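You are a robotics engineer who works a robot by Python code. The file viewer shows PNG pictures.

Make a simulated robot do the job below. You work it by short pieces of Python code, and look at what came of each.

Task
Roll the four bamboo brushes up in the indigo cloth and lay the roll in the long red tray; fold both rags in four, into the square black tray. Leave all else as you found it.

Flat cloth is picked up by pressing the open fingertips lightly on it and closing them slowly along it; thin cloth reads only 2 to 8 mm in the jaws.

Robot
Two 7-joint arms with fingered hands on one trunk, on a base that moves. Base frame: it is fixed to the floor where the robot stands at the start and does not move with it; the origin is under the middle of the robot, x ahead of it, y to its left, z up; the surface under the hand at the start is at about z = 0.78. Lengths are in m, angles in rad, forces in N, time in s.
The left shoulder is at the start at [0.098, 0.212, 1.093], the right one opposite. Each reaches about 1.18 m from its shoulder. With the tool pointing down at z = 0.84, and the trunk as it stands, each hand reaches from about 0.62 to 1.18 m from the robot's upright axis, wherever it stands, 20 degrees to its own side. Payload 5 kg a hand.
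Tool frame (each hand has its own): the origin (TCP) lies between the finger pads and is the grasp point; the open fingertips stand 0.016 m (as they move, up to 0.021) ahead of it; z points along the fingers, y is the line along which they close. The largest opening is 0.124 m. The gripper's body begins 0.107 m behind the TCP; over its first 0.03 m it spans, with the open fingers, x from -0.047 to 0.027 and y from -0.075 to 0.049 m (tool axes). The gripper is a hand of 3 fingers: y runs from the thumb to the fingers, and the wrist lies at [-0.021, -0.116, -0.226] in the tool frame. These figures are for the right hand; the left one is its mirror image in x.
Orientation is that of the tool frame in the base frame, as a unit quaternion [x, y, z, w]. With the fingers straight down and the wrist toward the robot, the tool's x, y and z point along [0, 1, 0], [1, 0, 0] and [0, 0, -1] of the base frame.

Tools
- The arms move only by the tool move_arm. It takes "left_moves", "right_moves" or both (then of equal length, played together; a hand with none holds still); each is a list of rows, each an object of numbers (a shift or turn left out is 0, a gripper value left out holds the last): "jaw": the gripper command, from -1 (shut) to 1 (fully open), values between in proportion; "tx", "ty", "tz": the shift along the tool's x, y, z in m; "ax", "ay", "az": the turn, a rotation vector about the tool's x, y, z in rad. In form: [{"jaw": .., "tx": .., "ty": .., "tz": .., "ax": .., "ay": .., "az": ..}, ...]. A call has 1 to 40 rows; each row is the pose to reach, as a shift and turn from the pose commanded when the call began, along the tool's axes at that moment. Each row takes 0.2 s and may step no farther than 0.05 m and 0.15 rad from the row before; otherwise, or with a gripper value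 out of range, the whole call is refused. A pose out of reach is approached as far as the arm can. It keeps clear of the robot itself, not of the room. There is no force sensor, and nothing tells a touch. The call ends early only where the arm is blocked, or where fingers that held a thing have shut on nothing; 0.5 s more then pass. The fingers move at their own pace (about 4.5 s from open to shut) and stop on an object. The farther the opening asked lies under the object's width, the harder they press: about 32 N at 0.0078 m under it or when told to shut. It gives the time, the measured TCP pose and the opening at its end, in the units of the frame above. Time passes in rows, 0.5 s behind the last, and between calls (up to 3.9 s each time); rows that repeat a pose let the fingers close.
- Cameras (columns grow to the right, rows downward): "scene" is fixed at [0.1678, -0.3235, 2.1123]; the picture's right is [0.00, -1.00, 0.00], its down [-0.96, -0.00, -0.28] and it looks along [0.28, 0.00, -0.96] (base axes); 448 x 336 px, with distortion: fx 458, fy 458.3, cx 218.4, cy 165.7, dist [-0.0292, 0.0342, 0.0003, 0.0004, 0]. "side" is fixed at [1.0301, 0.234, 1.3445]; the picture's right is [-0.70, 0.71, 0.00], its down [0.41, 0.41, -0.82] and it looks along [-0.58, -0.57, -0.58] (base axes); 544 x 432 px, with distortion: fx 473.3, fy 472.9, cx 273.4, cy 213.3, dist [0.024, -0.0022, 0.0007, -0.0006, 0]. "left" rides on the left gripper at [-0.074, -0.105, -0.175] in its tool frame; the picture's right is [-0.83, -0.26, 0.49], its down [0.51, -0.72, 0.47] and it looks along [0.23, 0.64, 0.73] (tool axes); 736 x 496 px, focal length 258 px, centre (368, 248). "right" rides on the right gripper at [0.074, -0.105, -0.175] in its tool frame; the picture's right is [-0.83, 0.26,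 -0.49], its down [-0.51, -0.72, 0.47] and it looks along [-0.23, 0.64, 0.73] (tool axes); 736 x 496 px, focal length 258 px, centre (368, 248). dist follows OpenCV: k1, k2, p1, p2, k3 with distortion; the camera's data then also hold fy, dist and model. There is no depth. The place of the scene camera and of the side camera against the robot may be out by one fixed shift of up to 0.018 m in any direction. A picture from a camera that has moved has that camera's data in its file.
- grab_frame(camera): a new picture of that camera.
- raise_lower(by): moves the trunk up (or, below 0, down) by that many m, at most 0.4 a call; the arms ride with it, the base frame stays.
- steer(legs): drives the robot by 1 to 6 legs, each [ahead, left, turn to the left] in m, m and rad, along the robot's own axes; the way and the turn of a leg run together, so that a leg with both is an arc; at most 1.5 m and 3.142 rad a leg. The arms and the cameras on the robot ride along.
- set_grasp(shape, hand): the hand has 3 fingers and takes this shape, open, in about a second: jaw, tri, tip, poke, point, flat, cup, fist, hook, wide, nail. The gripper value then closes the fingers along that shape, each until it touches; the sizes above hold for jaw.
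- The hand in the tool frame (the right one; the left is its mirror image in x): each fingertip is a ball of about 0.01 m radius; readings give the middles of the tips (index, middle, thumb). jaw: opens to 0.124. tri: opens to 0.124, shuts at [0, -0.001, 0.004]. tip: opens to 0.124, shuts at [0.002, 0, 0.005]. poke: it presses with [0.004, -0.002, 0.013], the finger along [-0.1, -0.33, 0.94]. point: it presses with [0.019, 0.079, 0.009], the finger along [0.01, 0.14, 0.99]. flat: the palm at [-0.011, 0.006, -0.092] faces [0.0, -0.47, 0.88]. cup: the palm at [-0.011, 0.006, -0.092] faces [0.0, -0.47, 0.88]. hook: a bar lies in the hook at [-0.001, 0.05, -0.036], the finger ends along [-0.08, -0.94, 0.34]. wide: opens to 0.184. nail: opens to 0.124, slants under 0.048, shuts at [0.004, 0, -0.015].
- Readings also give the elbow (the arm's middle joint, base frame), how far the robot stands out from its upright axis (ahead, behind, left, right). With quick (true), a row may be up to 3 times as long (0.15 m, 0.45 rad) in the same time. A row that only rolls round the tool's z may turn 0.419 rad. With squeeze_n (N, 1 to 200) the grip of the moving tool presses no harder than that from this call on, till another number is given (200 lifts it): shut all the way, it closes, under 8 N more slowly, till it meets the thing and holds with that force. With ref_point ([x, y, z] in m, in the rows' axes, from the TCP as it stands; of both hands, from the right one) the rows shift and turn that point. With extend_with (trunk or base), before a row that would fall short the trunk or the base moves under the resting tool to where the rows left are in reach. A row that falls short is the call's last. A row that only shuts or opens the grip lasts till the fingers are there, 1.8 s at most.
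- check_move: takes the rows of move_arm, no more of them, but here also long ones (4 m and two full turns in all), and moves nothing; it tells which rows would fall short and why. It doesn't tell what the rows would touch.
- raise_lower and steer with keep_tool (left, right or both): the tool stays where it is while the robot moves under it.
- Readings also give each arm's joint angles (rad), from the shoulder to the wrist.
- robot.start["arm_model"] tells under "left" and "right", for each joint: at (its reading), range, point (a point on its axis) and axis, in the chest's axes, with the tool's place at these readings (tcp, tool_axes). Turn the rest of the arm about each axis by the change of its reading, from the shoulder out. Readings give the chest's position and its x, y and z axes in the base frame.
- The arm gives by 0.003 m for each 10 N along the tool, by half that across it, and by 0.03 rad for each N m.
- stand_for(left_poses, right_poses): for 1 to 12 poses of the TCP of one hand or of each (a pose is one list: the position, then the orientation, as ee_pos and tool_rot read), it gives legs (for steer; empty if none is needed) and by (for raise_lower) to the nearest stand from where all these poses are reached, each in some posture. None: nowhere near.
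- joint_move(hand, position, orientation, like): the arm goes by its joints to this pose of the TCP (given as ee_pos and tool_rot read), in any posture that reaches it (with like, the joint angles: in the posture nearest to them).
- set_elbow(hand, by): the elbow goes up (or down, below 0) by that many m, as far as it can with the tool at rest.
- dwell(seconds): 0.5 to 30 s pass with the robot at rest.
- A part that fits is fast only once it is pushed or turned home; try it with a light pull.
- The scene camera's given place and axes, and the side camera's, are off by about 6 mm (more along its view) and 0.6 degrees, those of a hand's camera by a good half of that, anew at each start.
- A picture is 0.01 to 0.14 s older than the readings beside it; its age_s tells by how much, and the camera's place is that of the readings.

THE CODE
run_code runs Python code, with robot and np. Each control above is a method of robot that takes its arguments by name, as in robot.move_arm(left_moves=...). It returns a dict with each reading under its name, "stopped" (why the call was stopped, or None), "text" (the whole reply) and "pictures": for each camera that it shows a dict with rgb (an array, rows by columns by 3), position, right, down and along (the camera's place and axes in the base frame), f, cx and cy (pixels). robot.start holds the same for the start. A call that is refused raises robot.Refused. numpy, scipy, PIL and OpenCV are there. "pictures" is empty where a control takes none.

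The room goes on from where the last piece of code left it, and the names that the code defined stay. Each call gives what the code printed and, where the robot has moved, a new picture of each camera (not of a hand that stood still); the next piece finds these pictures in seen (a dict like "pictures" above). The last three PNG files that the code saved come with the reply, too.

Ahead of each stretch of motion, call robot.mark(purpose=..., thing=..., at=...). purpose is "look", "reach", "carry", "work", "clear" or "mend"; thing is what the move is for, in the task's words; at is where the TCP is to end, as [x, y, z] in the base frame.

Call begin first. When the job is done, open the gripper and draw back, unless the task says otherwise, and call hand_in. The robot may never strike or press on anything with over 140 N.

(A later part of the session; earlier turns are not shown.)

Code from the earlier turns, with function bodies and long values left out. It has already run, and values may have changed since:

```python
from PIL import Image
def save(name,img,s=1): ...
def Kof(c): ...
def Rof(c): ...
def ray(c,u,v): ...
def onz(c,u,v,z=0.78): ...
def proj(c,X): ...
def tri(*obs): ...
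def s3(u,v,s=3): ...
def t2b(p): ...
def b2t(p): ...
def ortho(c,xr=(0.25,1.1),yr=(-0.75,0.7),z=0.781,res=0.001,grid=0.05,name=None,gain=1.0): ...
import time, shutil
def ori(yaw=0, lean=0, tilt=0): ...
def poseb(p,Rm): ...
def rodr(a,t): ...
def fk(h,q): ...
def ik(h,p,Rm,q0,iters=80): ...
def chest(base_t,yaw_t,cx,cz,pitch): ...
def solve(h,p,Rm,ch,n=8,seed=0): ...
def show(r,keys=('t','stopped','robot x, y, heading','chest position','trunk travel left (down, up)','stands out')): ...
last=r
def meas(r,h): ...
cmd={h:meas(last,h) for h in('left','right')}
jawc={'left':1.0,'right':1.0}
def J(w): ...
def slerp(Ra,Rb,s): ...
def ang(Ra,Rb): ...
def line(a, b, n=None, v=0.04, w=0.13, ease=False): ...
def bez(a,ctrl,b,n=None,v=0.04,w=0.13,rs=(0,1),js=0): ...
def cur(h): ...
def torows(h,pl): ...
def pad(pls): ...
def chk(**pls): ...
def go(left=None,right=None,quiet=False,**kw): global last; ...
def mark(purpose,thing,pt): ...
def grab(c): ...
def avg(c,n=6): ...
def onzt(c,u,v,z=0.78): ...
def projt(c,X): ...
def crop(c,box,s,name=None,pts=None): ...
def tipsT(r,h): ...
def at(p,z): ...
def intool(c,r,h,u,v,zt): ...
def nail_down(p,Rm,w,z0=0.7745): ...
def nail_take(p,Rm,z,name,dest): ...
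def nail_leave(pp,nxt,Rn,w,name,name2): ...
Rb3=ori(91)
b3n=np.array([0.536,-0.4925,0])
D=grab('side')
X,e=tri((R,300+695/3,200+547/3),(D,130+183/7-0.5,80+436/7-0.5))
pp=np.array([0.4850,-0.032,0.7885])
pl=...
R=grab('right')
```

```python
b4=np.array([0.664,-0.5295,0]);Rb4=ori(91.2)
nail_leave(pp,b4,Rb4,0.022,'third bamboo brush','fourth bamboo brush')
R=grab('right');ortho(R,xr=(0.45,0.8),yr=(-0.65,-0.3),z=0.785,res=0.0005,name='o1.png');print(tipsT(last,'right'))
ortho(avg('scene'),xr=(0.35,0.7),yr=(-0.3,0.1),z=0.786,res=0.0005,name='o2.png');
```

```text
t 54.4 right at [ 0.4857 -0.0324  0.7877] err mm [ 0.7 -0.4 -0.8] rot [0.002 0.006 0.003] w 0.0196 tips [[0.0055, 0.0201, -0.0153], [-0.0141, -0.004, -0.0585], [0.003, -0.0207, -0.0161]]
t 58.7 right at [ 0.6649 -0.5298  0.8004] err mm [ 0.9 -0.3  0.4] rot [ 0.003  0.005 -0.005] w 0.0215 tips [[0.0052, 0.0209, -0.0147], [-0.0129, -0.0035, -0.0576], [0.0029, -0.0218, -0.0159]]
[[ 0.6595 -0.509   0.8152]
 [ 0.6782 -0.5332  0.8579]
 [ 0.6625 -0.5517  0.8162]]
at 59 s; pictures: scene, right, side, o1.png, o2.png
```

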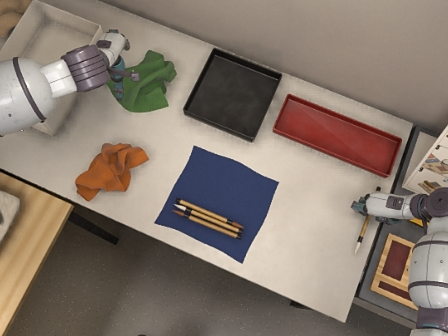

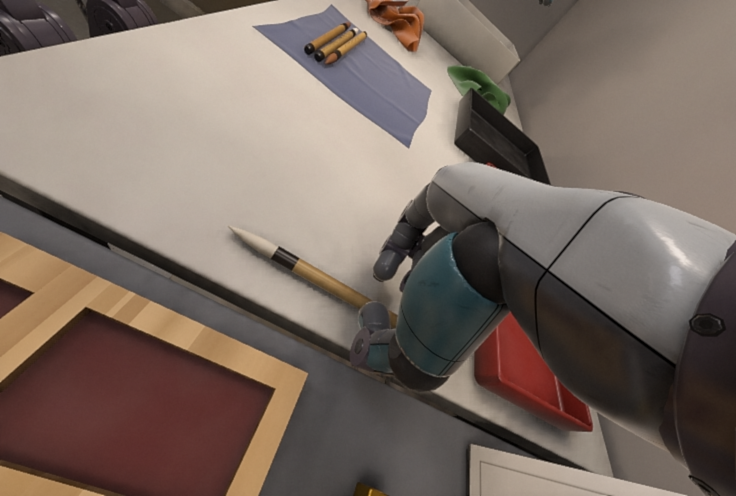

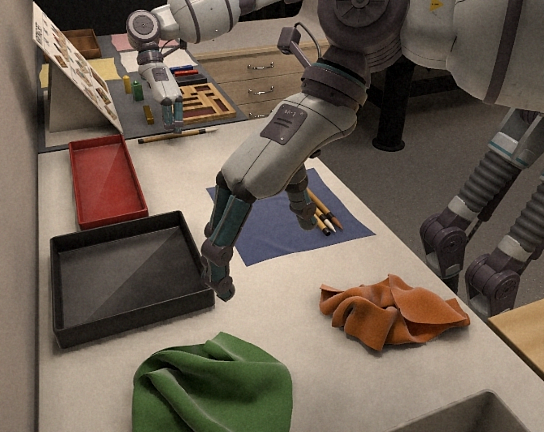

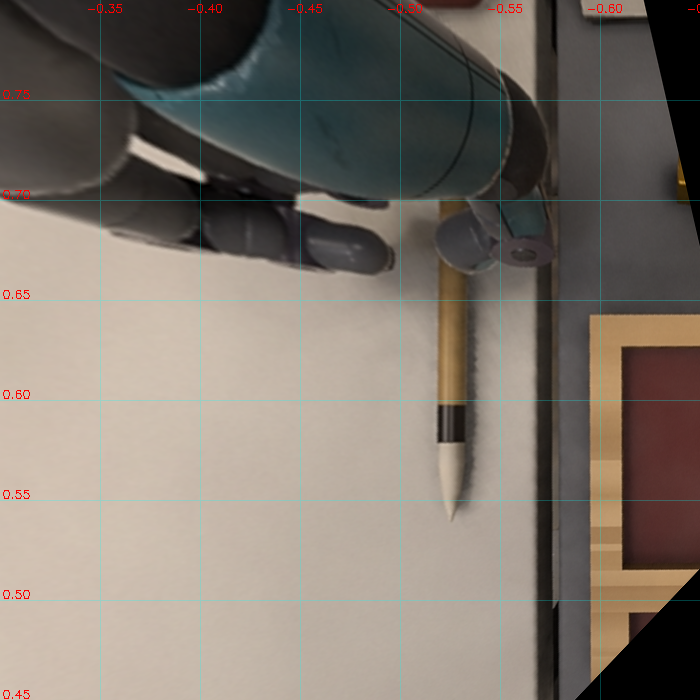

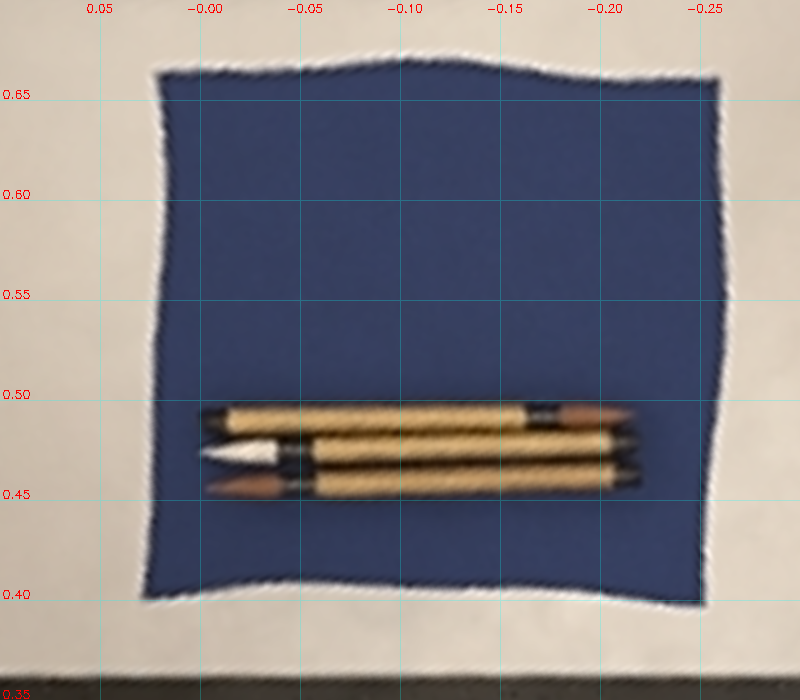

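```python
b4=np.array([0.659,-0.5272,0]);Rb4=ori(89.8)
z=nail_down(b4,Rb4,0.022,0.773)
R=grab('right');crop(R,(220,200,480,420),3,'a.png',tipsT(last,'right'))
ok=abs(meas(last,'right')[0][2]-0.7743)<0.002
print(ok,z)
if ok:
    pp=np.array([0.4775,-0.119,0.789])
    nail_take(b4,Rb4,z,'fourth bamboo brush',pp)
    R=grab('right');crop(R,(200,180,500,420),3,'b.png',tipsT(last,'right'))
    ortho(avg('scene'),xr=(0.35,0.6),yr=(-0.3,0.1),z=0.79,res=0.0005,name='o1.png')
```

```text
t 60.0 right at [ 0.6596 -0.5276  0.7738] err mm [ 0.6 -0.4  0.8] rot [0.001 0.004 0.002] w 0.0216 tips [[0.005, 0.0195, -0.0144], [-0.0129, -0.0035, -0.0576], [0.0029, -0.0218, -0.0159]]
True 0.773
t 61.8 right at [ 0.6596 -0.5272  0.774 ] err mm [ 0.6 -0.   0.5] rot [ 0.001  0.004 -0.003] w 0.0072 tips [[0.0061, 0.012, -0.0146], [-0.0129, -0.0043, -0.0673], [0.0036, -0.0153, -0.0172]]
t 66.5 right at [ 0.4779 -0.1196  0.7891] err mm [ 0.4 -0.6  0.1] rot [-0.004  0.005 -0.003] w 0.0052 tips [[0.0068, 0.0113, -0.0139], [-0.0127, -0.0039, -0.0687], [0.003, -0.015, -0.0169]]
at 67 s; pictures: scene, right, side, a.png, b.png, o1.png
```

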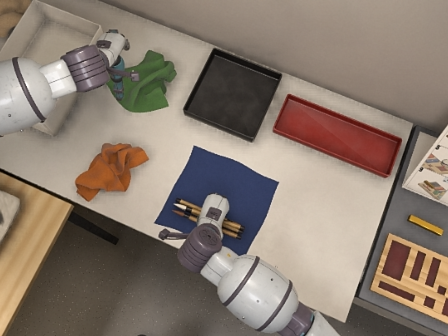

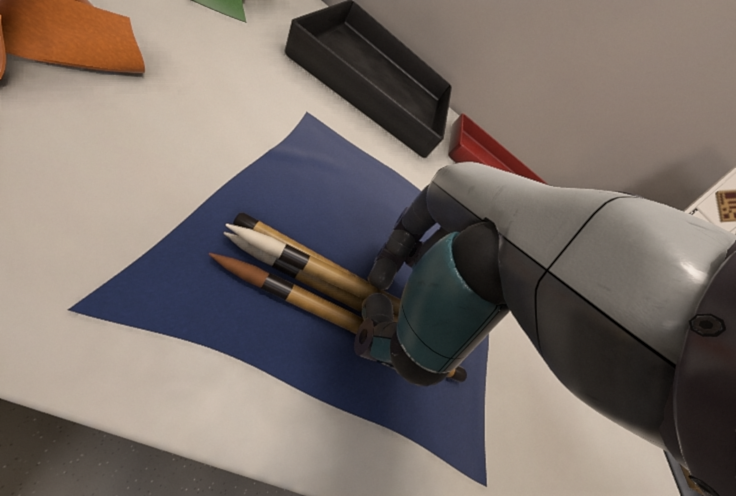

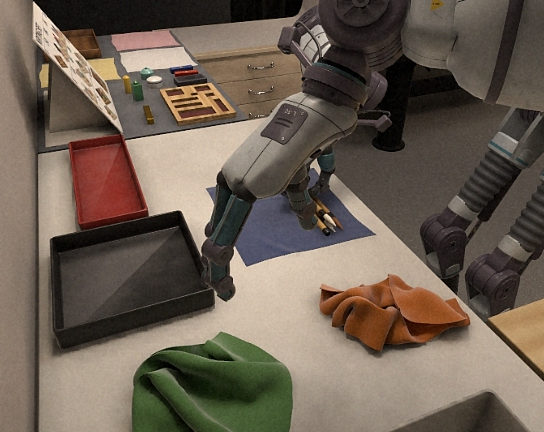

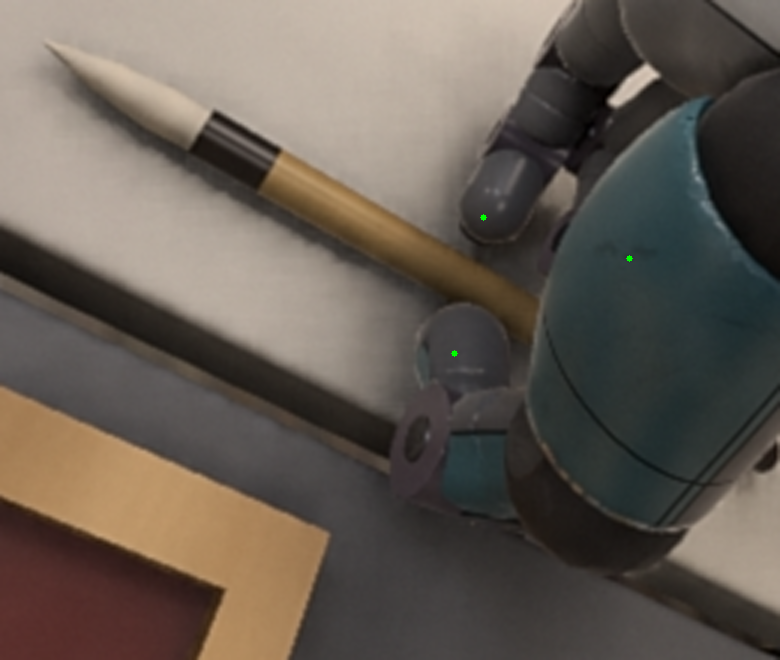

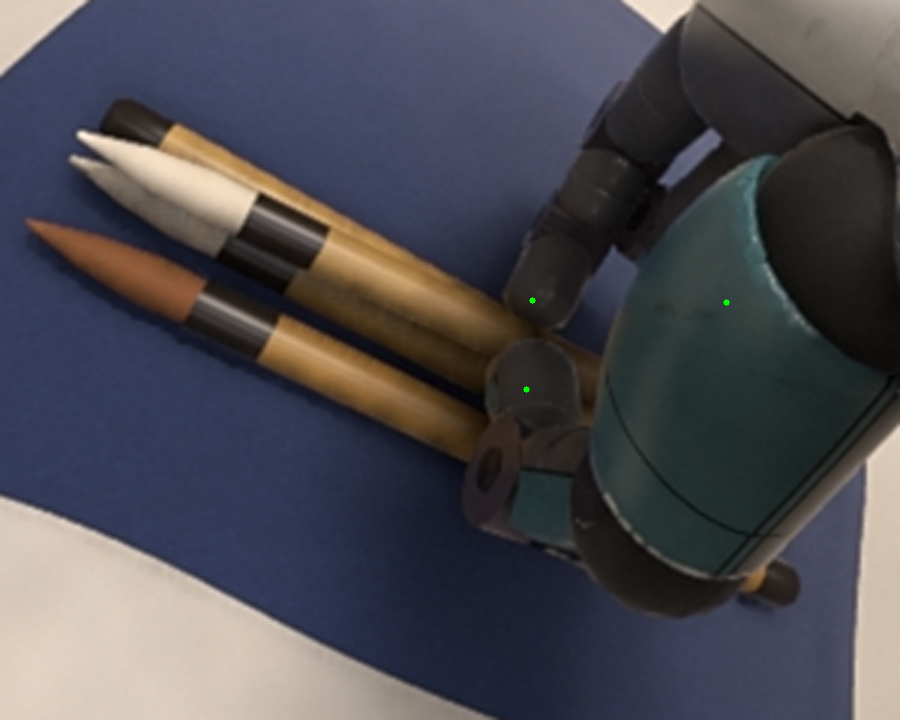

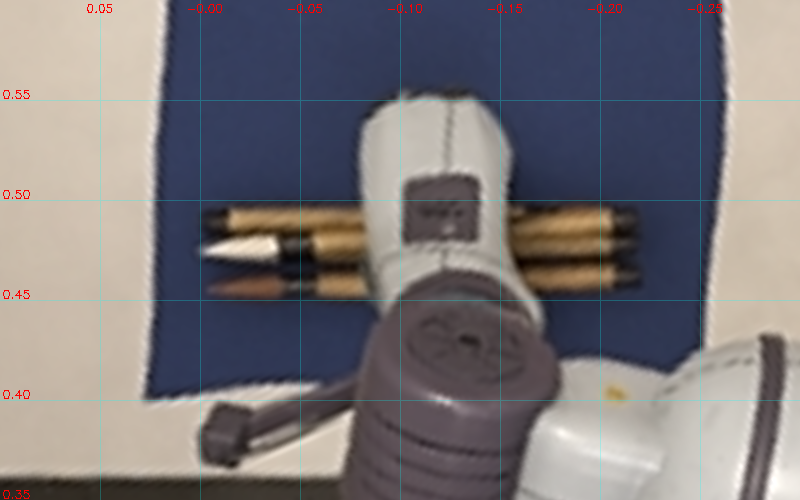

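```python
pp=np.array([0.4785,-0.119,0.7885]);Rp=ori(-3)
go(right=line(cur('right'),(pp,Rp,-1),n=2))
mark('clear','fourth bamboo brush',[0.43,-0.215,0.86])
go(right=[(pp,Rp,J(0.020))])
pl=[(at(pp,0.80),Rp,J(0.03))]
pl+=bez(pl[-1],[at(pp,0.86)],(np.array([0.43,-0.215,0.86]),ori(0),J(0.06)),v=0.04)
go(right=pl)
R=grab('right');crop(R,(130,150,500,420),3,'b.png')
ortho(R,xr=(0.35,0.6),yr=(-0.3,0.1),z=0.786,res=0.0005,name='o1.png');crop(grab('side'),(250,150,400,270),7,'a.png');
```

```text
t 67.9 right at [ 0.4784 -0.1188  0.7888] err mm [-0.1  0.2  0.3] rot [0.002 0.006 0.   ] w 0.0053 tips [[0.0068, 0.0113, -0.0139], [-0.0127, -0.0039, -0.0687], [0.003, -0.015, -0.0169]]
t 69.6 right at [ 0.4785 -0.1192  0.7885] err mm [-0.  -0.2  0. ] rot [0.001 0.004 0.   ] w 0.0198 tips [[0.0048, 0.0196, -0.0145], [-0.0123, -0.0045, -0.0567], [0.0022, -0.0211, -0.0175]]
t 71.4 right at [ 0.4302 -0.2154  0.8602] err mm [ 0.2 -0.4  0.2] rot [ 0.001  0.002 -0.006] w 0.0602 tips [[0.0006, 0.0397, -0.0056], [-0.0123, -0.0045, -0.0567], [0.0004, -0.0413, -0.0059]]
at 71 s; pictures: scene, right, side, b.png, o1.png, a.png
```

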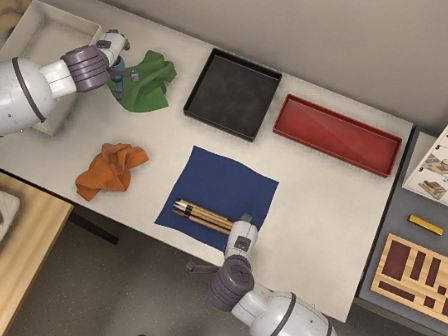

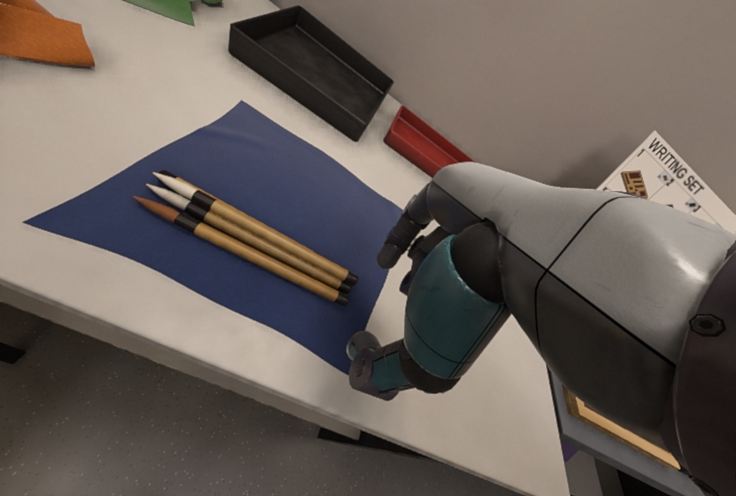

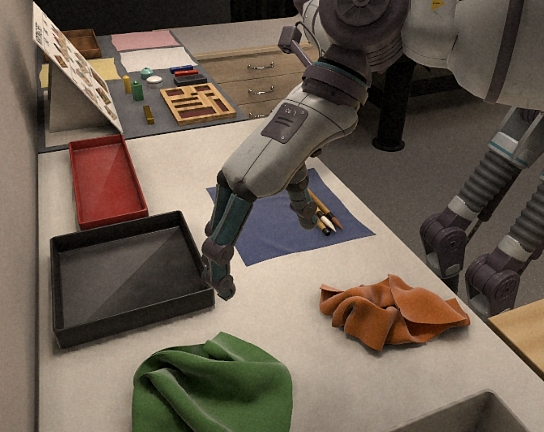

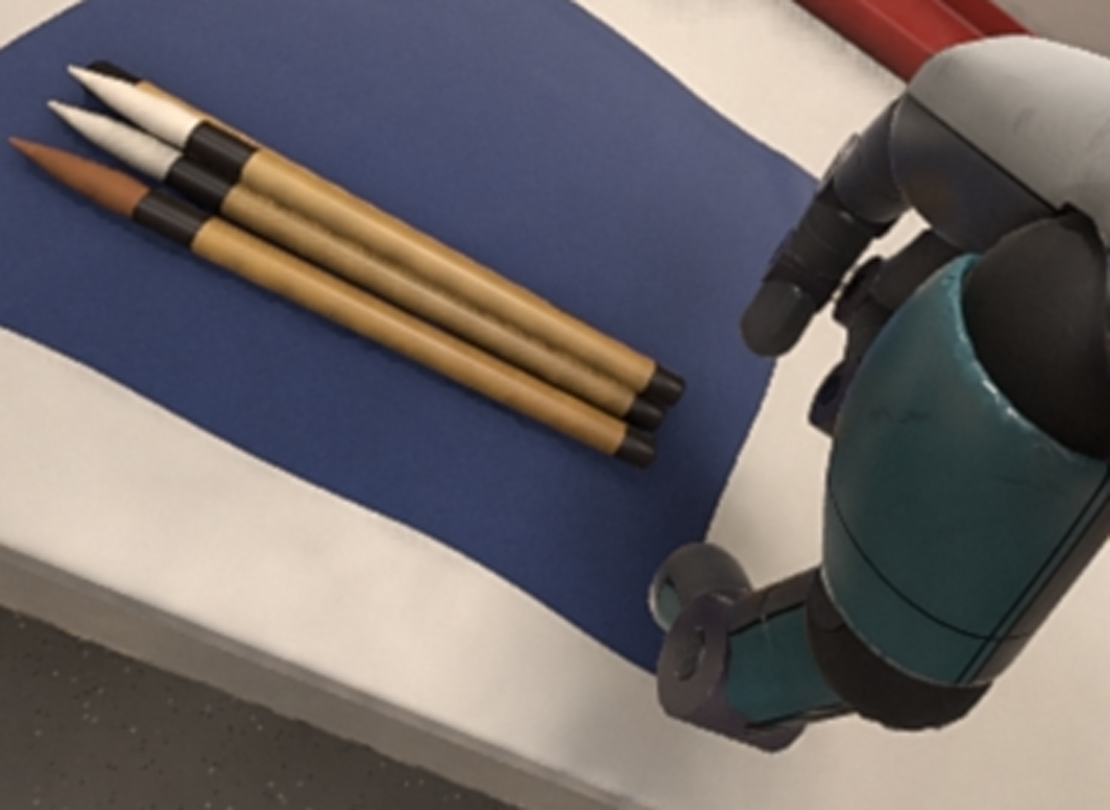

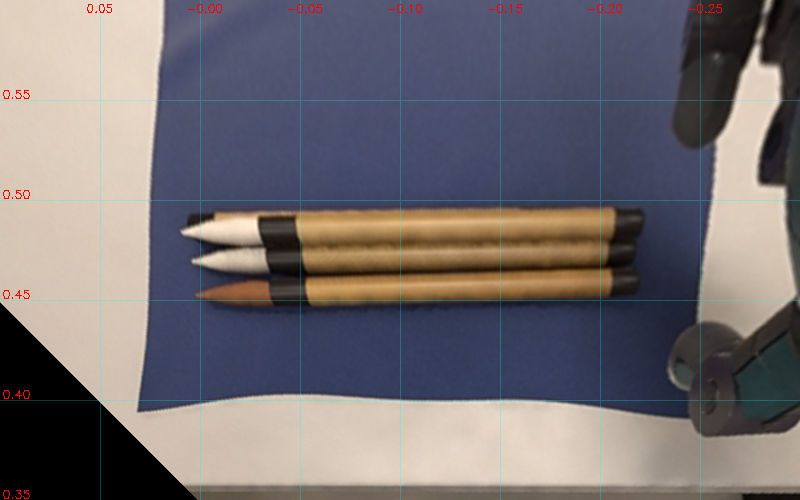

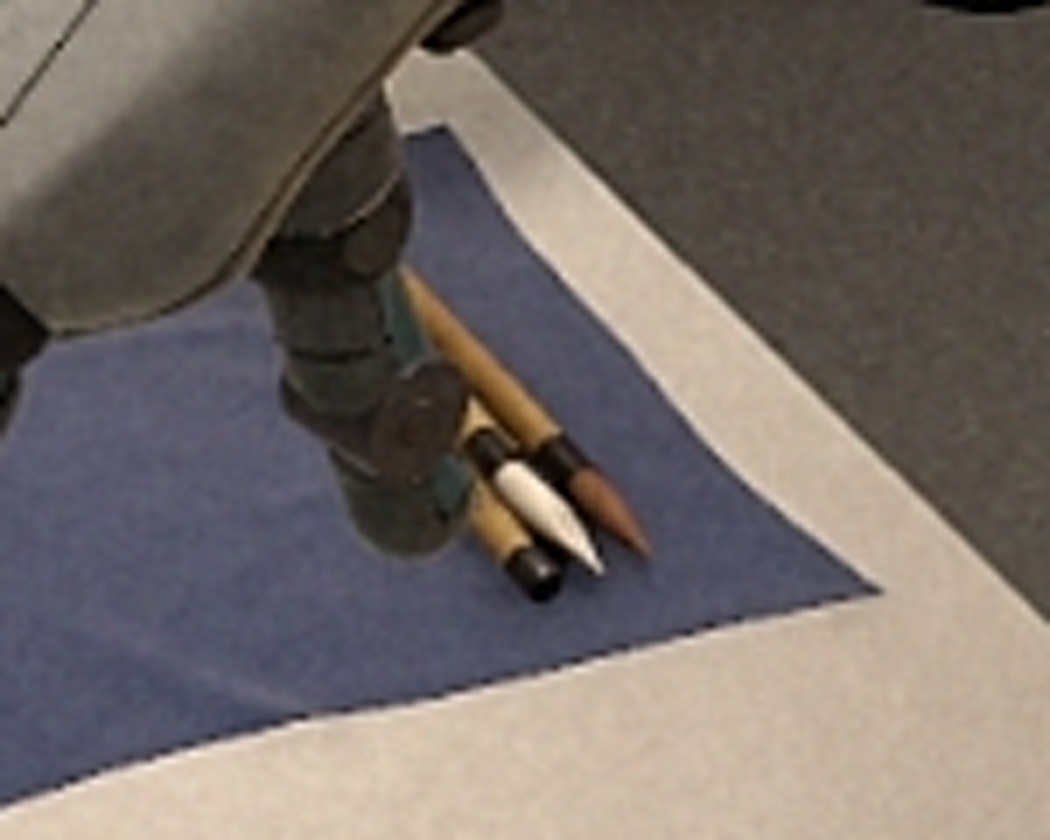

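```python
src=r'''
import numpy as np, cv2
class Sim:
    def __init__(s,N=27,Lb=0.01,mu_t=0.5,mu_c=0.5,mu_r=0.7,mu_f=1.2,rc=0.001,L=0.26,rods=None,lam=0.045,mr=0.008):
        s.N=N;s.h=L/(N-1);s.rc=rc;s.r=0.0055;s.rf=0.01;s.mu=dict(t=mu_t,c=mu_c,r=mu_r,f=mu_f)
        rods=rods or [(0.055,0),(0.071,0),(0.085,0),(0.078,0.0085)]
        s.nr=len(rods);s.iR=2*N;s.iF=2*N+3*s.nr;s.n=s.iF+4
        x=np.zeros(s.n);x[0:2*N:2]=np.arange(N)*s.h;x[1:2*N:2]=rc
        for k,(a,b) in enumerate(rods): x[s.iR+3*k:s.iR+3*k+2]=(a,2*rc+s.r+b)
        x[s.iF:]=(-0.1,0.1,-0.05,0.1);s.x=x;s.v=np.zeros(s.n)
        M=np.zeros(s.n);M[:2*N]=lam*s.h;M[s.iR:s.iF]=np.tile([mr,mr,mr*s.r**2/2],s.nr);M[s.iF:]=1e-3;s.M=M
        s.g=np.zeros(s.n);s.g[1:2*N:2]=-9.8;s.g[s.iR+1:s.iF:3]=-9.8
        s.kb=Lb**3*lam*9.8/s.h;s.ks=3000.;s.kc=3000.;s.kf=400.;s.dt=0.01;s.t=0
        s.fd=np.array([[0,0.035],[0,0.035]]);s.ft=x[s.iF:].copy();s.frames=[]
        I,Jj=np.meshgrid(np.arange(N),np.arange(N-1),indexing='ij');m=(Jj>I+0)|(Jj<I-1);s.sI=I[m];s.sJ=Jj[m]
    def contacts(s,x):
        N=s.N;P=x[:2*N].reshape(N,2);Rr=x[s.iR:s.iF].reshape(-1,3)[:,:2];F=x[s.iF:].reshape(2,2);out=[]
        def add(g,n,terms,mu,rot=()): out.append((g,n,terms,mu,rot))
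        up=np.array([0,1.])
        gg=P[:,1]-s.rc
        for i in np.nonzero(gg<0)[0]: add(gg[i],up,((2*i,1.),),s.mu['t'])
        for k in range(s.nr):
            if Rr[k,1]<s.r: add(Rr[k,1]-s.r,up,((s.iR+3*k,1.),),s.mu['t'],(s.iR+3*k+2,))
            for l in range(k):
                d=Rr[k]-Rr[l];dn=np.hypot(*d)
                if dn<2*s.r: add(dn-2*s.r,d/dn,((s.iR+3*k,1.),(s.iR+3*l,-1.)),s.mu['r'],(s.iR+3*k+2,s.iR+3*l+2))
        for k in range(2):
            if F[k,1]<s.rf: add(F[k,1]-s.rf,up,((s.iF+2*k,1.),),0.3)
        A=P[:-1];E=P[1:]-A;EE=(E*E).sum(1)
        def ps(Q,A,E,EE):
            t=np.clip(((Q-A)*E).sum(-1)/EE,0,1);d=Q-A-t[...,None]*E;return t,d,np.sqrt((d*d).sum(-1))+1e-12
        t,d,dn=ps(np.r_[Rr,F][:,None],A[None],E[None],EE[None])
        rad=np.r_[[s.r]*s.nr,s.rf,s.rf][:,None]+s.rc
        for k,j in zip(*np.nonzero(dn<rad)):
            i0=s.iR+3*k if k<s.nr else s.iF+2*(k-s.nr)
            add(dn[k,j]-rad[k,0],d[k,j]/dn[k,j],((i0,1.),(2*j,t[k,j]-1),(2*j+2,-t[k,j])),s.mu['r'] if k<s.nr else s.mu['f'],(i0+2,) if k<s.nr else ())
        t,d,dn=ps(np.r_[P,Rr][:,None],F[None],s.fd[None],(s.fd**2).sum(1)[None])
        rad=np.r_[[s.rc]*N,[s.r]*s.nr][:,None]+s.rf
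        for i,k in zip(*np.nonzero(dn<rad)):
            i0=2*i if i<N else s.iR+3*(i-N)
            add(dn[i,k]-rad[i,0],d[i,k]/dn[i,k],((i0,1.),(s.iF+2*k,-1.)),s.mu['f'],() if i<N else (i0+2,))
        t,d,dn=ps(P[s.sI],A[s.sJ],E[s.sJ],EE[s.sJ])
        for q in np.nonzero(dn<2*s.rc)[0]:
            i,j=s.sI[q],s.sJ[q];add(dn[q]-2*s.rc,d[q]/dn[q],((2*i,1.),(2*j,t[q]-1),(2*j+2,-t[q])),s.mu['c'])
        m=len(out);Jn=np.zeros((m,s.n));Jt=np.zeros((m,s.n));g=np.zeros(m);mu=np.zeros(m)
        for c,(gc,n,terms,mc,rot) in enumerate(out):
            g[c]=gc;mu[c]=mc;n0,n1=n
            for i,w in terms: Jn[c,i]+=w*n0;Jn[c,i+1]+=w*n1;Jt[c,i]+=w*n1;Jt[c,i+1]-=w*n0
            for i in rot: Jt[c,i]+=s.r
        return g,Jn,Jt,mu
    def EGH(s,x,xt,x0,fr,hess=True):
        N=s.N;P=x[:2*N].reshape(N,2);E=np.diff(P,axis=0);l=np.hypot(E[:,0],E[:,1]);T=E/l[:,None]
        a=np.arctan2(T[:,1],T[:,0]);th=(np.diff(a)+np.pi)%(2*np.pi)-np.pi
        con=s.contacts(x);g,Jn=con[:2];dx=x-xt;Mi=s.M/s.dt**2;df=x[s.iF:]-s.ft
        Jt,fn=fr;u=Jt@(x-x0);eps=4e-6;ua=np.sqrt(u*u+eps*eps)
        en=.5*(Mi*dx*dx).sum()+.5*s.ks*((l-s.h)**2).sum()+.5*s.kb*(th*th).sum()+.5*s.kc*(g*g).sum()+.5*s.kf*(df*df).sum()+(fn*ua).sum()
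        Js=np.zeros((N-1,s.n));Ja=np.zeros((N-1,s.n));i=np.arange(N-1);Nn=np.c_[-T[:,1],T[:,0]]/l[:,None]
        for c in(0,1): Js[i,2*i+c]=-T[:,c];Js[i,2*i+2+c]=T[:,c];Ja[i,2*i+c]=-Nn[:,c];Ja[i,2*i+2+c]=Nn[:,c]
        Jb=np.diff(Ja,axis=0)
        G=Mi*dx+s.ks*Js.T@(l-s.h)+s.kb*Jb.T@th+s.kc*Jn.T@g+Jt.T@(fn*u/ua);G[s.iF:]+=s.kf*df
        D=Mi.copy();D[s.iF:]+=s.kf
        H=np.diag(D)+s.ks*Js.T@Js+s.kb*Jb.T@Jb+s.kc*Jn.T@Jn+(Jt.T*(fn/np.maximum(ua,s.ue)))@Jt+(Ja.T*np.maximum(s.ks*(l-s.h)*l,0))@Ja
        return en,G,H,con
    def step(s):
        x0=s.x;xt=x0+s.dt*s.v*0.8+s.dt**2*s.g
        if not hasattr(s,'con'): s.con=s.contacts(x0)
        g,Jn,Jt,mu=s.con;fr=(Jt,-g*s.kc*mu);x=x0.copy();s.ue=1e-4
        en,G,H,con=s.EGH(x,xt,x0,fr);sc=np.ones(s.n);sc[s.iR+2:s.iF:3]=s.r
        for it in range(22):
            s.ue=max(4e-6,s.ue*0.3)
            d=-np.linalg.solve(H,G);md=np.abs(d*sc).max()
            if md<6e-6 and it>2: break
            al=min(1,0.0006/md)
            for ls in range(7):
                r=s.EGH(x+al*d,xt,x0,fr)
                if r[0]<=en: break
                al*=0.35
            x=x+al*d;en,G,H,con=r
        s.v=(x-x0)/s.dt;s.x=x;s.con=con;s.t+=s.dt
    def run(s,f,T,snaps=1):
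        n=int(T/s.dt)
        for i in range(1,n+1):
            ft,fd=f(i/n);s.ft=np.array(ft,float).ravel();s.fd=np.array(fd,float);s.step()
            if snaps and (i*snaps)//n>((i-1)*snaps)//n: s.frames.append(s.draw())
    def hand(s,c,lean,d):
        a=np.radians(lean);y=np.array([np.cos(a),-np.sin(a)]);u=np.array([np.sin(a),np.cos(a)])*0.035;c=np.array(c)
        return [c-y*d/2,c+y*d/2],[u,u]
    def tele(s,*h):
        s.hs=np.array(h,float);ft,fd=s.hand(h[:2],h[2],h[3]);s.x[s.iF:]=np.ravel(ft);s.fd=np.array(fd);s.ft=np.ravel(ft);s.con=s.contacts(s.x)
    def mv(s,*h,T=0.6,snaps=1):
        a=s.hs;b=np.array(h,float)
        def f(u): q=a+(b-a)*u;return s.hand(q[:2],q[2],q[3])
        s.run(f,T,snaps);s.hs=b
    def draw(s,sc=1400,x0=0.0,W=280,Hh=105):
        im=np.full((Hh*2,W*2,3),255,np.uint8);tf=lambda p:(int((p[0]-x0)*sc*2),int(Hh*2-6-p[1]*sc*2))
        F=s.x[s.iF:].reshape(2,2)
        for k in range(2): cv2.line(im,tf(F[k]),tf(F[k]+s.fd[k]),(190,190,190),int(s.rf*sc*4))
        for k in range(s.nr): cv2.circle(im,tf(s.x[s.iR+3*k:]),int(s.r*sc*2),(220,160,40),-1)
        P=s.x[:2*s.N].reshape(-1,2);cv2.polylines(im,[np.array([tf(p) for p in P])],False,(30,30,160),4);cv2.circle(im,tf(P[0]),6,(255,0,0),-1)
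        cv2.line(im,(0,Hh*2-6),(W*2,Hh*2-6),(0,0,0),1)
        return cv2.resize(im,(W,Hh),interpolation=cv2.INTER_AREA)
    def wind(s):
        P=s.x[:2*s.N].reshape(-1,2);Rr=s.x[s.iR:s.iF].reshape(-1,3)[:,:2]
        return [round(float(np.ptp(np.unwrap(np.arctan2(*(P-r).T[::-1]))[[0,-1]])/6.283),2) for r in Rr]
def sheet(frs,name,cols=5):
    frs=list(frs)
    while len(frs)%cols: frs.append(frs[0]*0+255)
    cv2.imwrite(name,np.vstack([np.hstack(frs[i:i+cols]) for i in range(0,len(frs),cols)])[:,:,::-1])
'''
open('sim2d.py','w').write(src);exec(src,globals())
t0=time.time();allf=[];sims={}
for Lb in(0.006,0.012):
    s=Sim(Lb=Lb);s.tele(0.022,0.02,0,0.04);s.mv(0.022,0.009,0,0.04,T=0.3,snaps=0)
    s.mv(0.032,0.009,0,0.016,T=0.8,snaps=2);s.mv(0.04,0.035,10,0.016);s.mv(0.07,0.045,25,0.016);s.mv(0.10,0.025,40,0.016);s.mv(0.104,0.024,40,0.034);s.mv(0.125,0.06,40,0.034,snaps=2);s.mv(0.13,0.08,40,0.034);s.mv(0.13,0.1,40,0.034)
    allf+=s.frames;sims[Lb]=s;print(time.time()-t0)
sheet(allf,'sim.png')
```

```text
3.6221673488616943
7.069472789764404
at 71 s; pictures: sim.png
```

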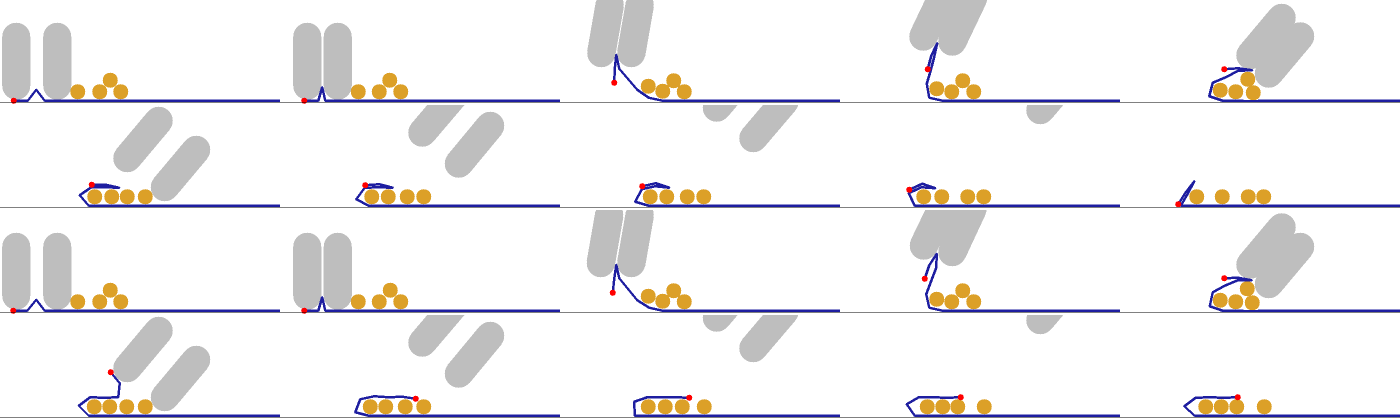

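```python
src=open('sim2d.py').read()
src=src.replace("g,Jn,Jt,mu=s.con;fr=(Jt,-g*s.kc*mu);","g,Jn,Jt,mu=s.con;Jr=np.zeros((s.nr,s.n));Jr[np.arange(s.nr),np.arange(s.iR+2,s.iF,3)]=s.r;fr=(np.r_[Jt,Jr],np.r_[-g*s.kc*mu,[0.004]*s.nr]);")
src+=r'''
def flapsim(flap=0.0,pile=True,**kw):
    # rods at 0.07..; cloth edge ends 'flap' beyond the top of the front rod
    s=Sim(rods=[(0.07,0),(0.082,0),(0.095,0),(0.0885,0.009)] if pile else [(0.07+0.0113*i,0) for i in range(4)],**kw)
    R=s.r+s.rc+0.0006;zc=s.rc+R;xf=0.095 if pile else 0.104
    top=[(0.0885,zc+R+0.0095),(xf+0.003+max(flap,0)+0.003,zc+R+0.0095)] if pile else [(xf+flap,zc+R)]
    path=np.array([(0.4,s.rc),(0.068,s.rc)]+[(0.068-R*np.sin(a),zc-R*np.cos(a)) for a in np.linspace(0.3,np.pi,8)]+top)[::-1]
    sl=np.r_[0,np.cumsum(np.hypot(*np.diff(path,axis=0).T))];q=np.arange(s.N)*s.h
    s.x[0:2*s.N:2]=np.interp(q,sl,path[:,0]);s.x[1:2*s.N:2]=np.interp(q,sl,path[:,1])
    s.tele(0.08,0.08,0,0.06);s.mv(0.08,0.08,0,0.06,T=0.4);return s
def rodspan(s):
    a=s.x[s.iR:s.iF:3];return a.min()-s.r,a.max()+s.r
def pinchturn(s,l0=0,l1=60,gap=0.018,fr=0.012,lift=0.0,snaps=1):
    a,b=rodspan(s);xa=a-0.016;xb=b+fr;zb=0.0125
    def H(xb,zb,l,d): return (xb-d/2*np.cos(np.radians(l)),zb+d/2*np.sin(np.radians(l)),l,d)
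    d=xb-xa
    s.tele(*H(xb,0.05,l0,d));s.mv(*H(xb,zb,l0,d),T=0.6,snaps=snaps)
    xb=b+0.008
    s.mv(*H(xb,zb,l0,gap+0.02),T=1.0,snaps=snaps)
    for k in(1,2,3):
        s.mv(*H(xb+0.022*k/3,zb+lift*(k<3),l0+(l1-l0)*k/3,gap+0.02),T=0.4,snaps=snaps*(k!=2))
    s.mv(*H(xb+0.036,zb,l1,gap+0.04),T=0.6,snaps=snaps)
    s.mv(*H(xb+0.06,0.05,l1,gap+0.04),T=0.7,snaps=snaps)
def flatroll(s,dist=0.10,ang=12,press=0.005,snaps=3,Lf=0.09):
    a,b=rodspan(s);top=(s.x[s.iR+1:s.iF:3].max()+s.r+2*s.rc)
    u=np.array([-np.cos(np.radians(ang)),np.sin(np.radians(ang))])*Lf
    def f(x,z): return [(x,z),(-0.2,0.2)],[u,u]
    x0=b+0.005;z1=0.0135+0.01-press
    s.x[s.iF:]=np.ravel(f(x0,0.05)[0]);s.fd=np.array([u,u]);s.con=s.contacts(s.x)
    s.run(lambda t:f(x0,0.05+(z1-0.05)*t),0.5,1)
    s.run(lambda t:f(x0+dist*t,max(0.0135,z1-dist*t*0.5*np.tan(np.radians(ang)))),dist/0.05,snaps)
    z2=s.ft[1];s.run(lambda t:f(x0+dist,z2+0.03*t),0.5,1)
'''
open('sim2d.py','w').write(src);exec(src,globals())
t0=time.time();allf=[]
for Lb in(0.006,0.011):
  for pile in (True,False):
    s=flapsim(flap=0.012,pile=pile,Lb=Lb);pinchturn(s);pinchturn(s);allf+=s.frames+[s.frames[-1]]*2;print(Lb,pile,s.wind(),time.time()-t0)
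sheet(allf,'sim.png')
```

```text
0.006 True [1.42, 1.18, 1.06, 1.3] 7.4431188106536865
0.006 False [1.01, 1.06, 1.1, 1.03] 14.006524562835693
0.011 True [1.02, 1.09, 1.29, 1.07] 23.002159118652344
0.011 False [1.02, 1.01, 1.0, 1.0] 30.293888807296753
at 71 s; pictures: sim.png
```

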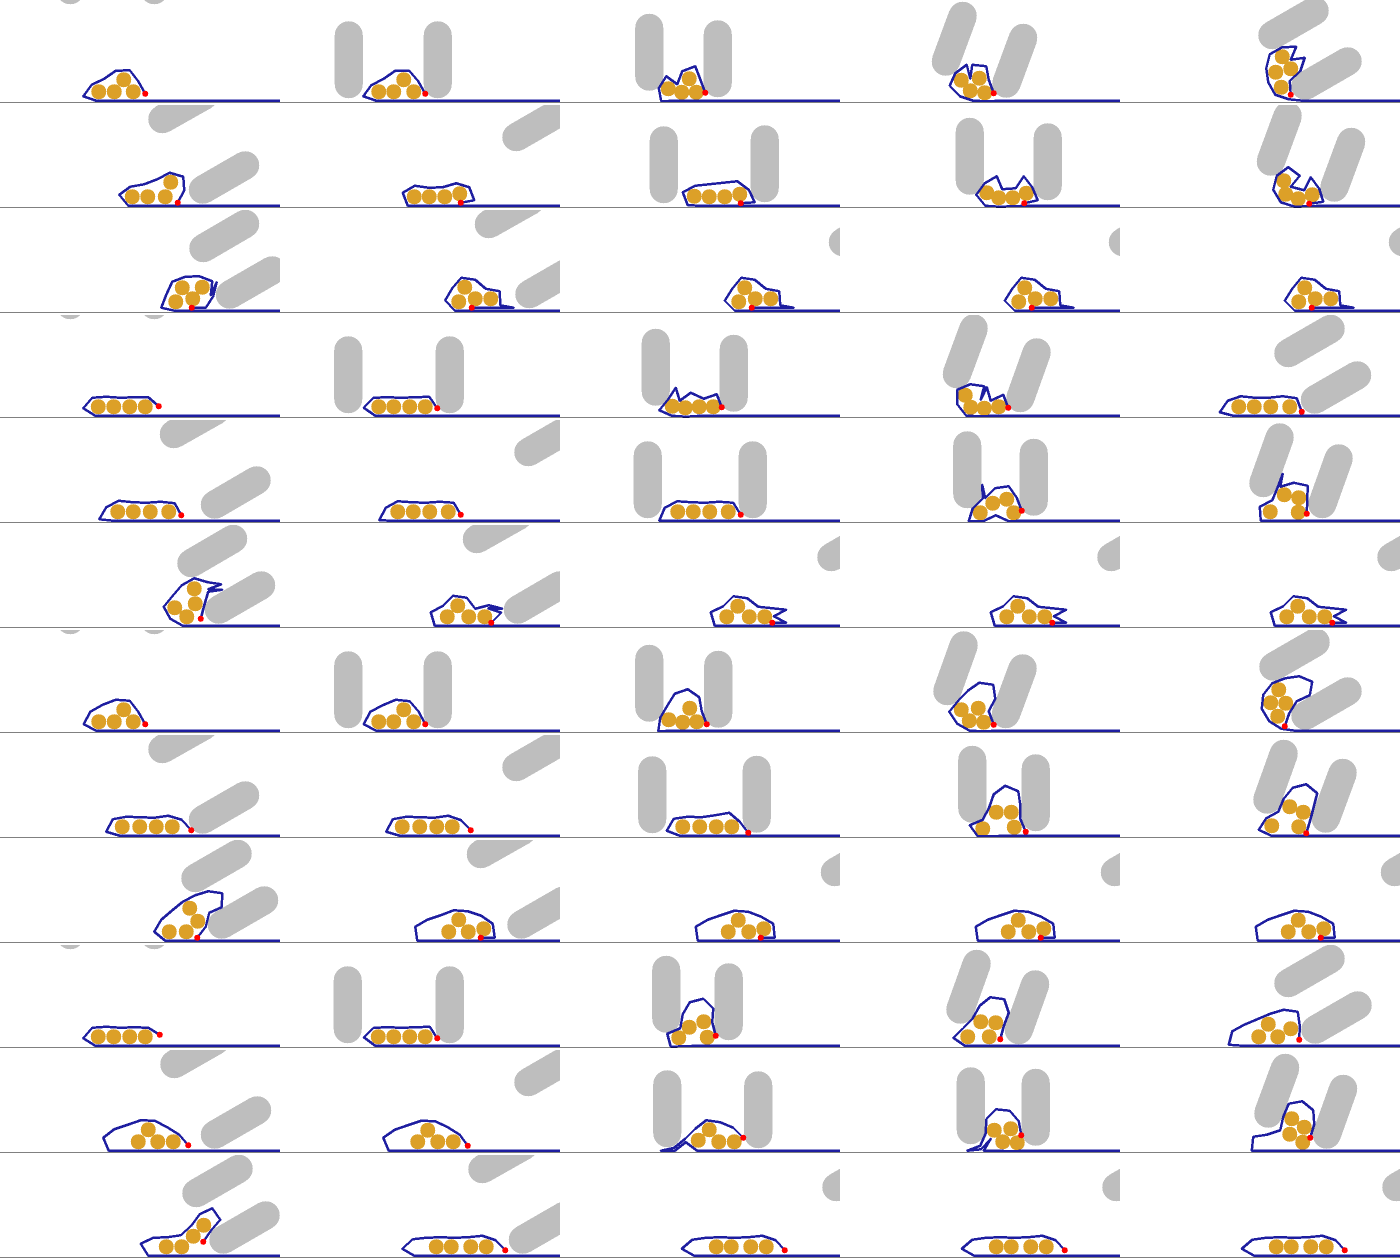

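```python
t0=time.time();allf=[]
for Lb in(0.006,0.011):
  for pile,flap in ((True,0.012),(True,0.03),(False,0.012),(False,0.03)):
    s=flapsim(flap=flap,pile=pile,Lb=Lb,mu_c=0.6);flatroll(s,dist=0.12,ang=10,press=0.002,snaps=7);allf+=s.frames;print(Lb,pile,s.wind(),time.time()-t0)
sheet(allf,'sim.png')
```

```text
0.006 True [1.36, 1.42, 1.45, 1.46] 2.5119822025299072
0.006 True [1.34, 1.21, 1.38, 1.44] 5.39749813079834
0.006 False [1.4, 1.3, 1.2, 1.34] 8.0662100315094
0.006 False [1.07, 1.04, 1.01, 1.01] 10.66714334487915
0.011 True [1.44, 1.56, 1.52, 1.51] 12.899572849273682
0.011 True [1.13, 1.12, 1.05, 1.34] 14.985266208648682
0.011 False [1.03, 1.03, 1.01, 1.01] 16.97834086418152
0.011 False [1.05, 1.05, 1.01, 1.01] 19.65592861175537
at 71 s; pictures: sim.png
```

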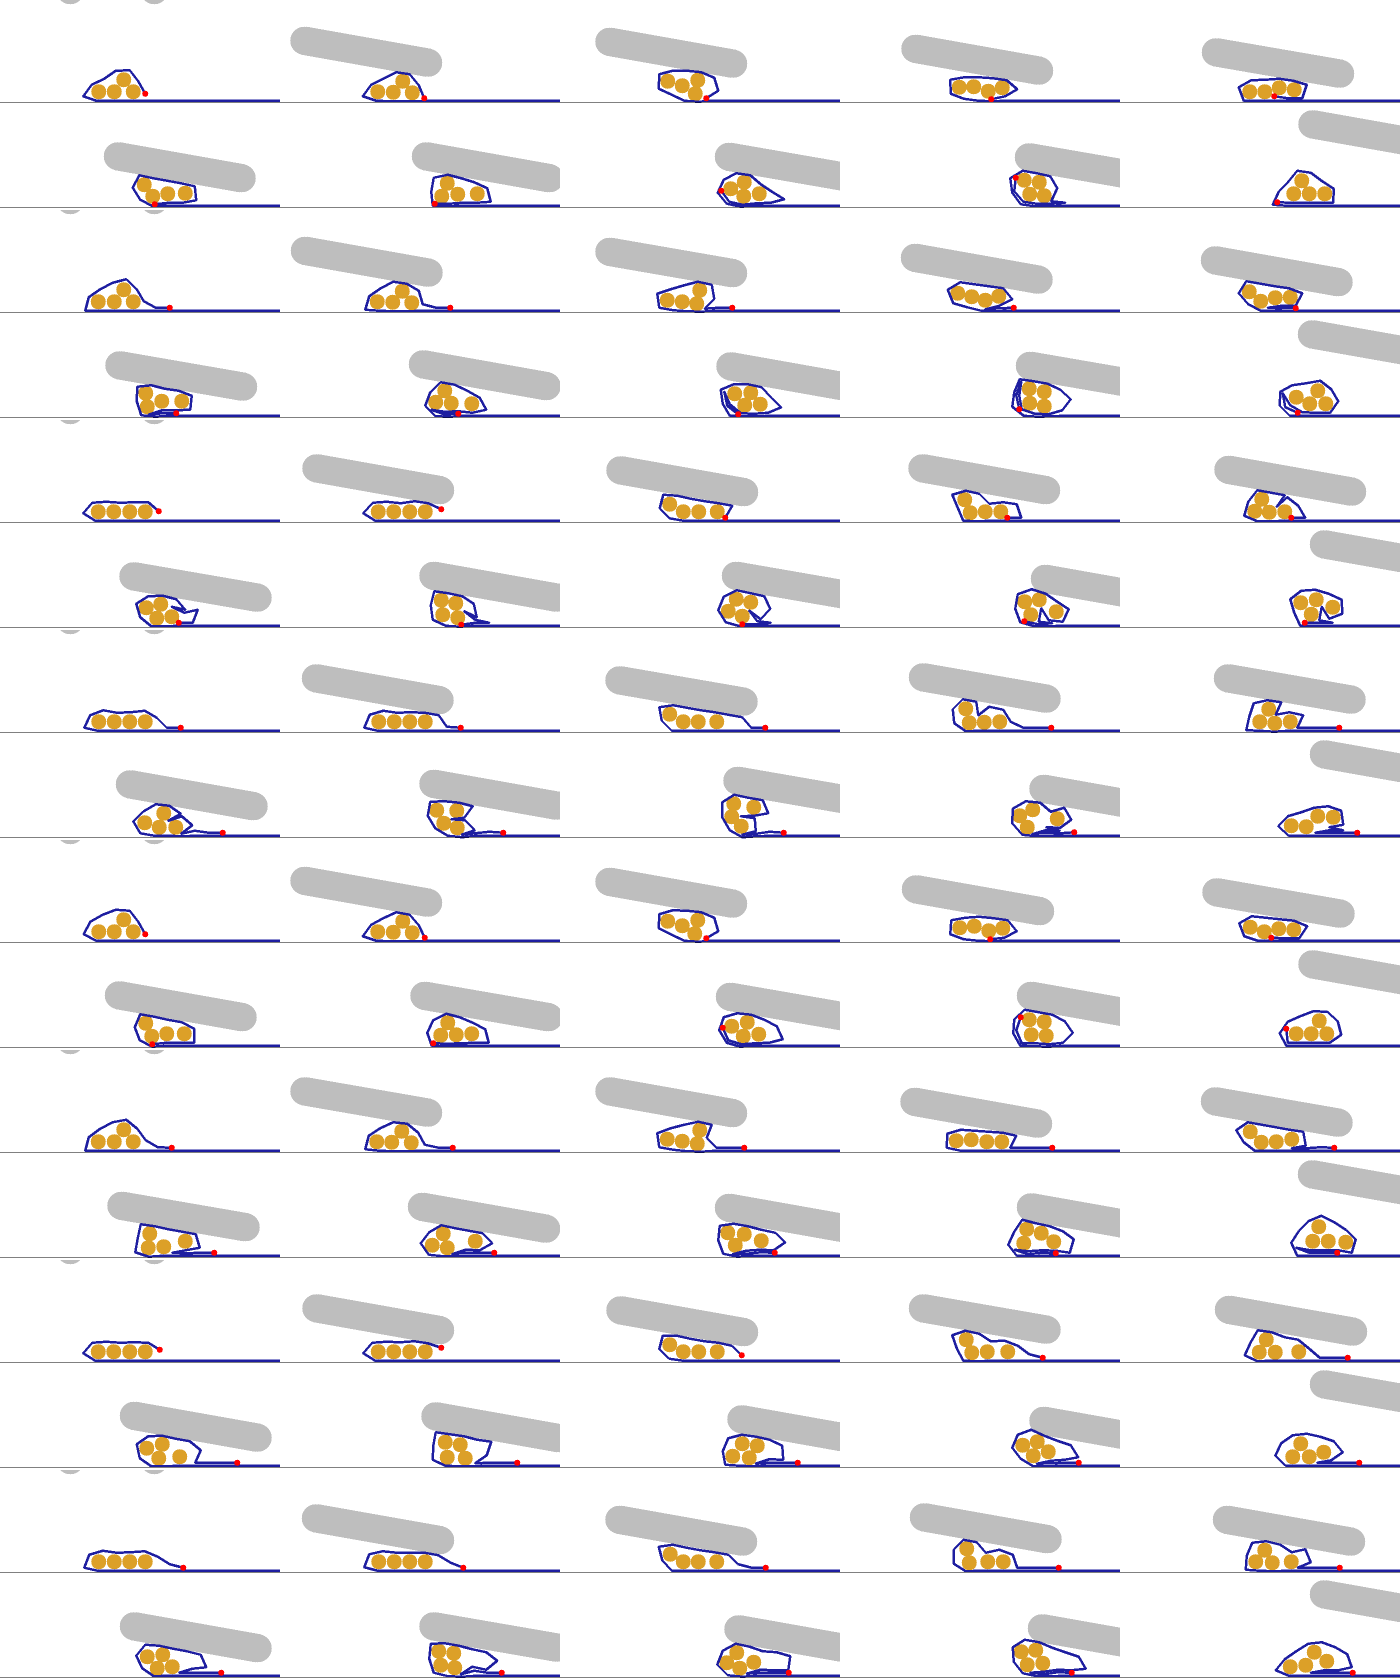

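```python
mark('reach','near corners of the indigo cloth',[0.421,-0.238,0.80])
r=robot.set_grasp(shape='jaw',hand='right');jawc['right']=1.0;last=r
cmd['left']=meas(r,'left')
pL=np.array([0.4235,0.018,0.815]);pR=np.array([0.4205,-0.238,0.815]);RL=ori(5);RR=ori(-5)
l=bez(cur('left'),[[0.55,0.12,0.95],at(pL,0.88)],(pL,RL,J(0.030)),n=17)
rr=bez(cur('right'),[at(pR,0.86)],(pR,RR,J(0.030)),n=17)
chk(left=l,right=rr)
go(left=l,right=rr,squeeze_n=200)
kw=dict(xr=(0.33,0.6),yr=(-0.3,0.1),z=0.780,res=0.0005)
Image.fromarray(np.vstack([ortho(grab('left'),**kw),ortho(grab('right'),**kw)])).save('o1.png');print(tipsT(last,'left'),tipsT(last,'right'))
crop(grab('side'),(250,110,430,270),6,'a.png');
```

```text
CHECK every row is in reach
left fingertips at the last pose, as now bent (base frame): [[0.46, -0.185, 0.811], [0.469, -0.161, 0.81], [0.327, -0.131, 0.813]]
right fingertips at the last pose, as now bent (base frame): [[0.356, -0.414, 0.811], [0.345, -0.434, 0.81], [0.227, -0.353, 0.813]]
t 76.4 left at [0.4242 0.0179 0.8146] err mm [ 0.7 -0.1 -0.4] rot [ 0.002 -0.004  0.002] w 0.0293 tips [[-0.0086, 0.0249, 0.0047], [0.016, 0.0249, 0.0042], [0.0001, -0.026, 0.004]]
t 76.4 right at [ 0.4214 -0.2378  0.8155] err mm [0.9 0.2 0.5] rot [0.001 0.002 0.004] w 0.0282 tips [[0.0079, 0.0228, 0.0045], [-0.015, 0.024, 0.0048], [-0.0002, -0.0262, 0.0038]]
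[[0.4498 0.0115 0.81  ]
 [0.4476 0.036  0.8105]
 [0.3983 0.0157 0.8105]] [[ 0.4447 -0.2318  0.811 ]
 [ 0.444  -0.2547  0.8106]
 [ 0.3952 -0.2358  0.8117]]
at 76 s; pictures: scene, right, left, side, o1.png, a.png
```

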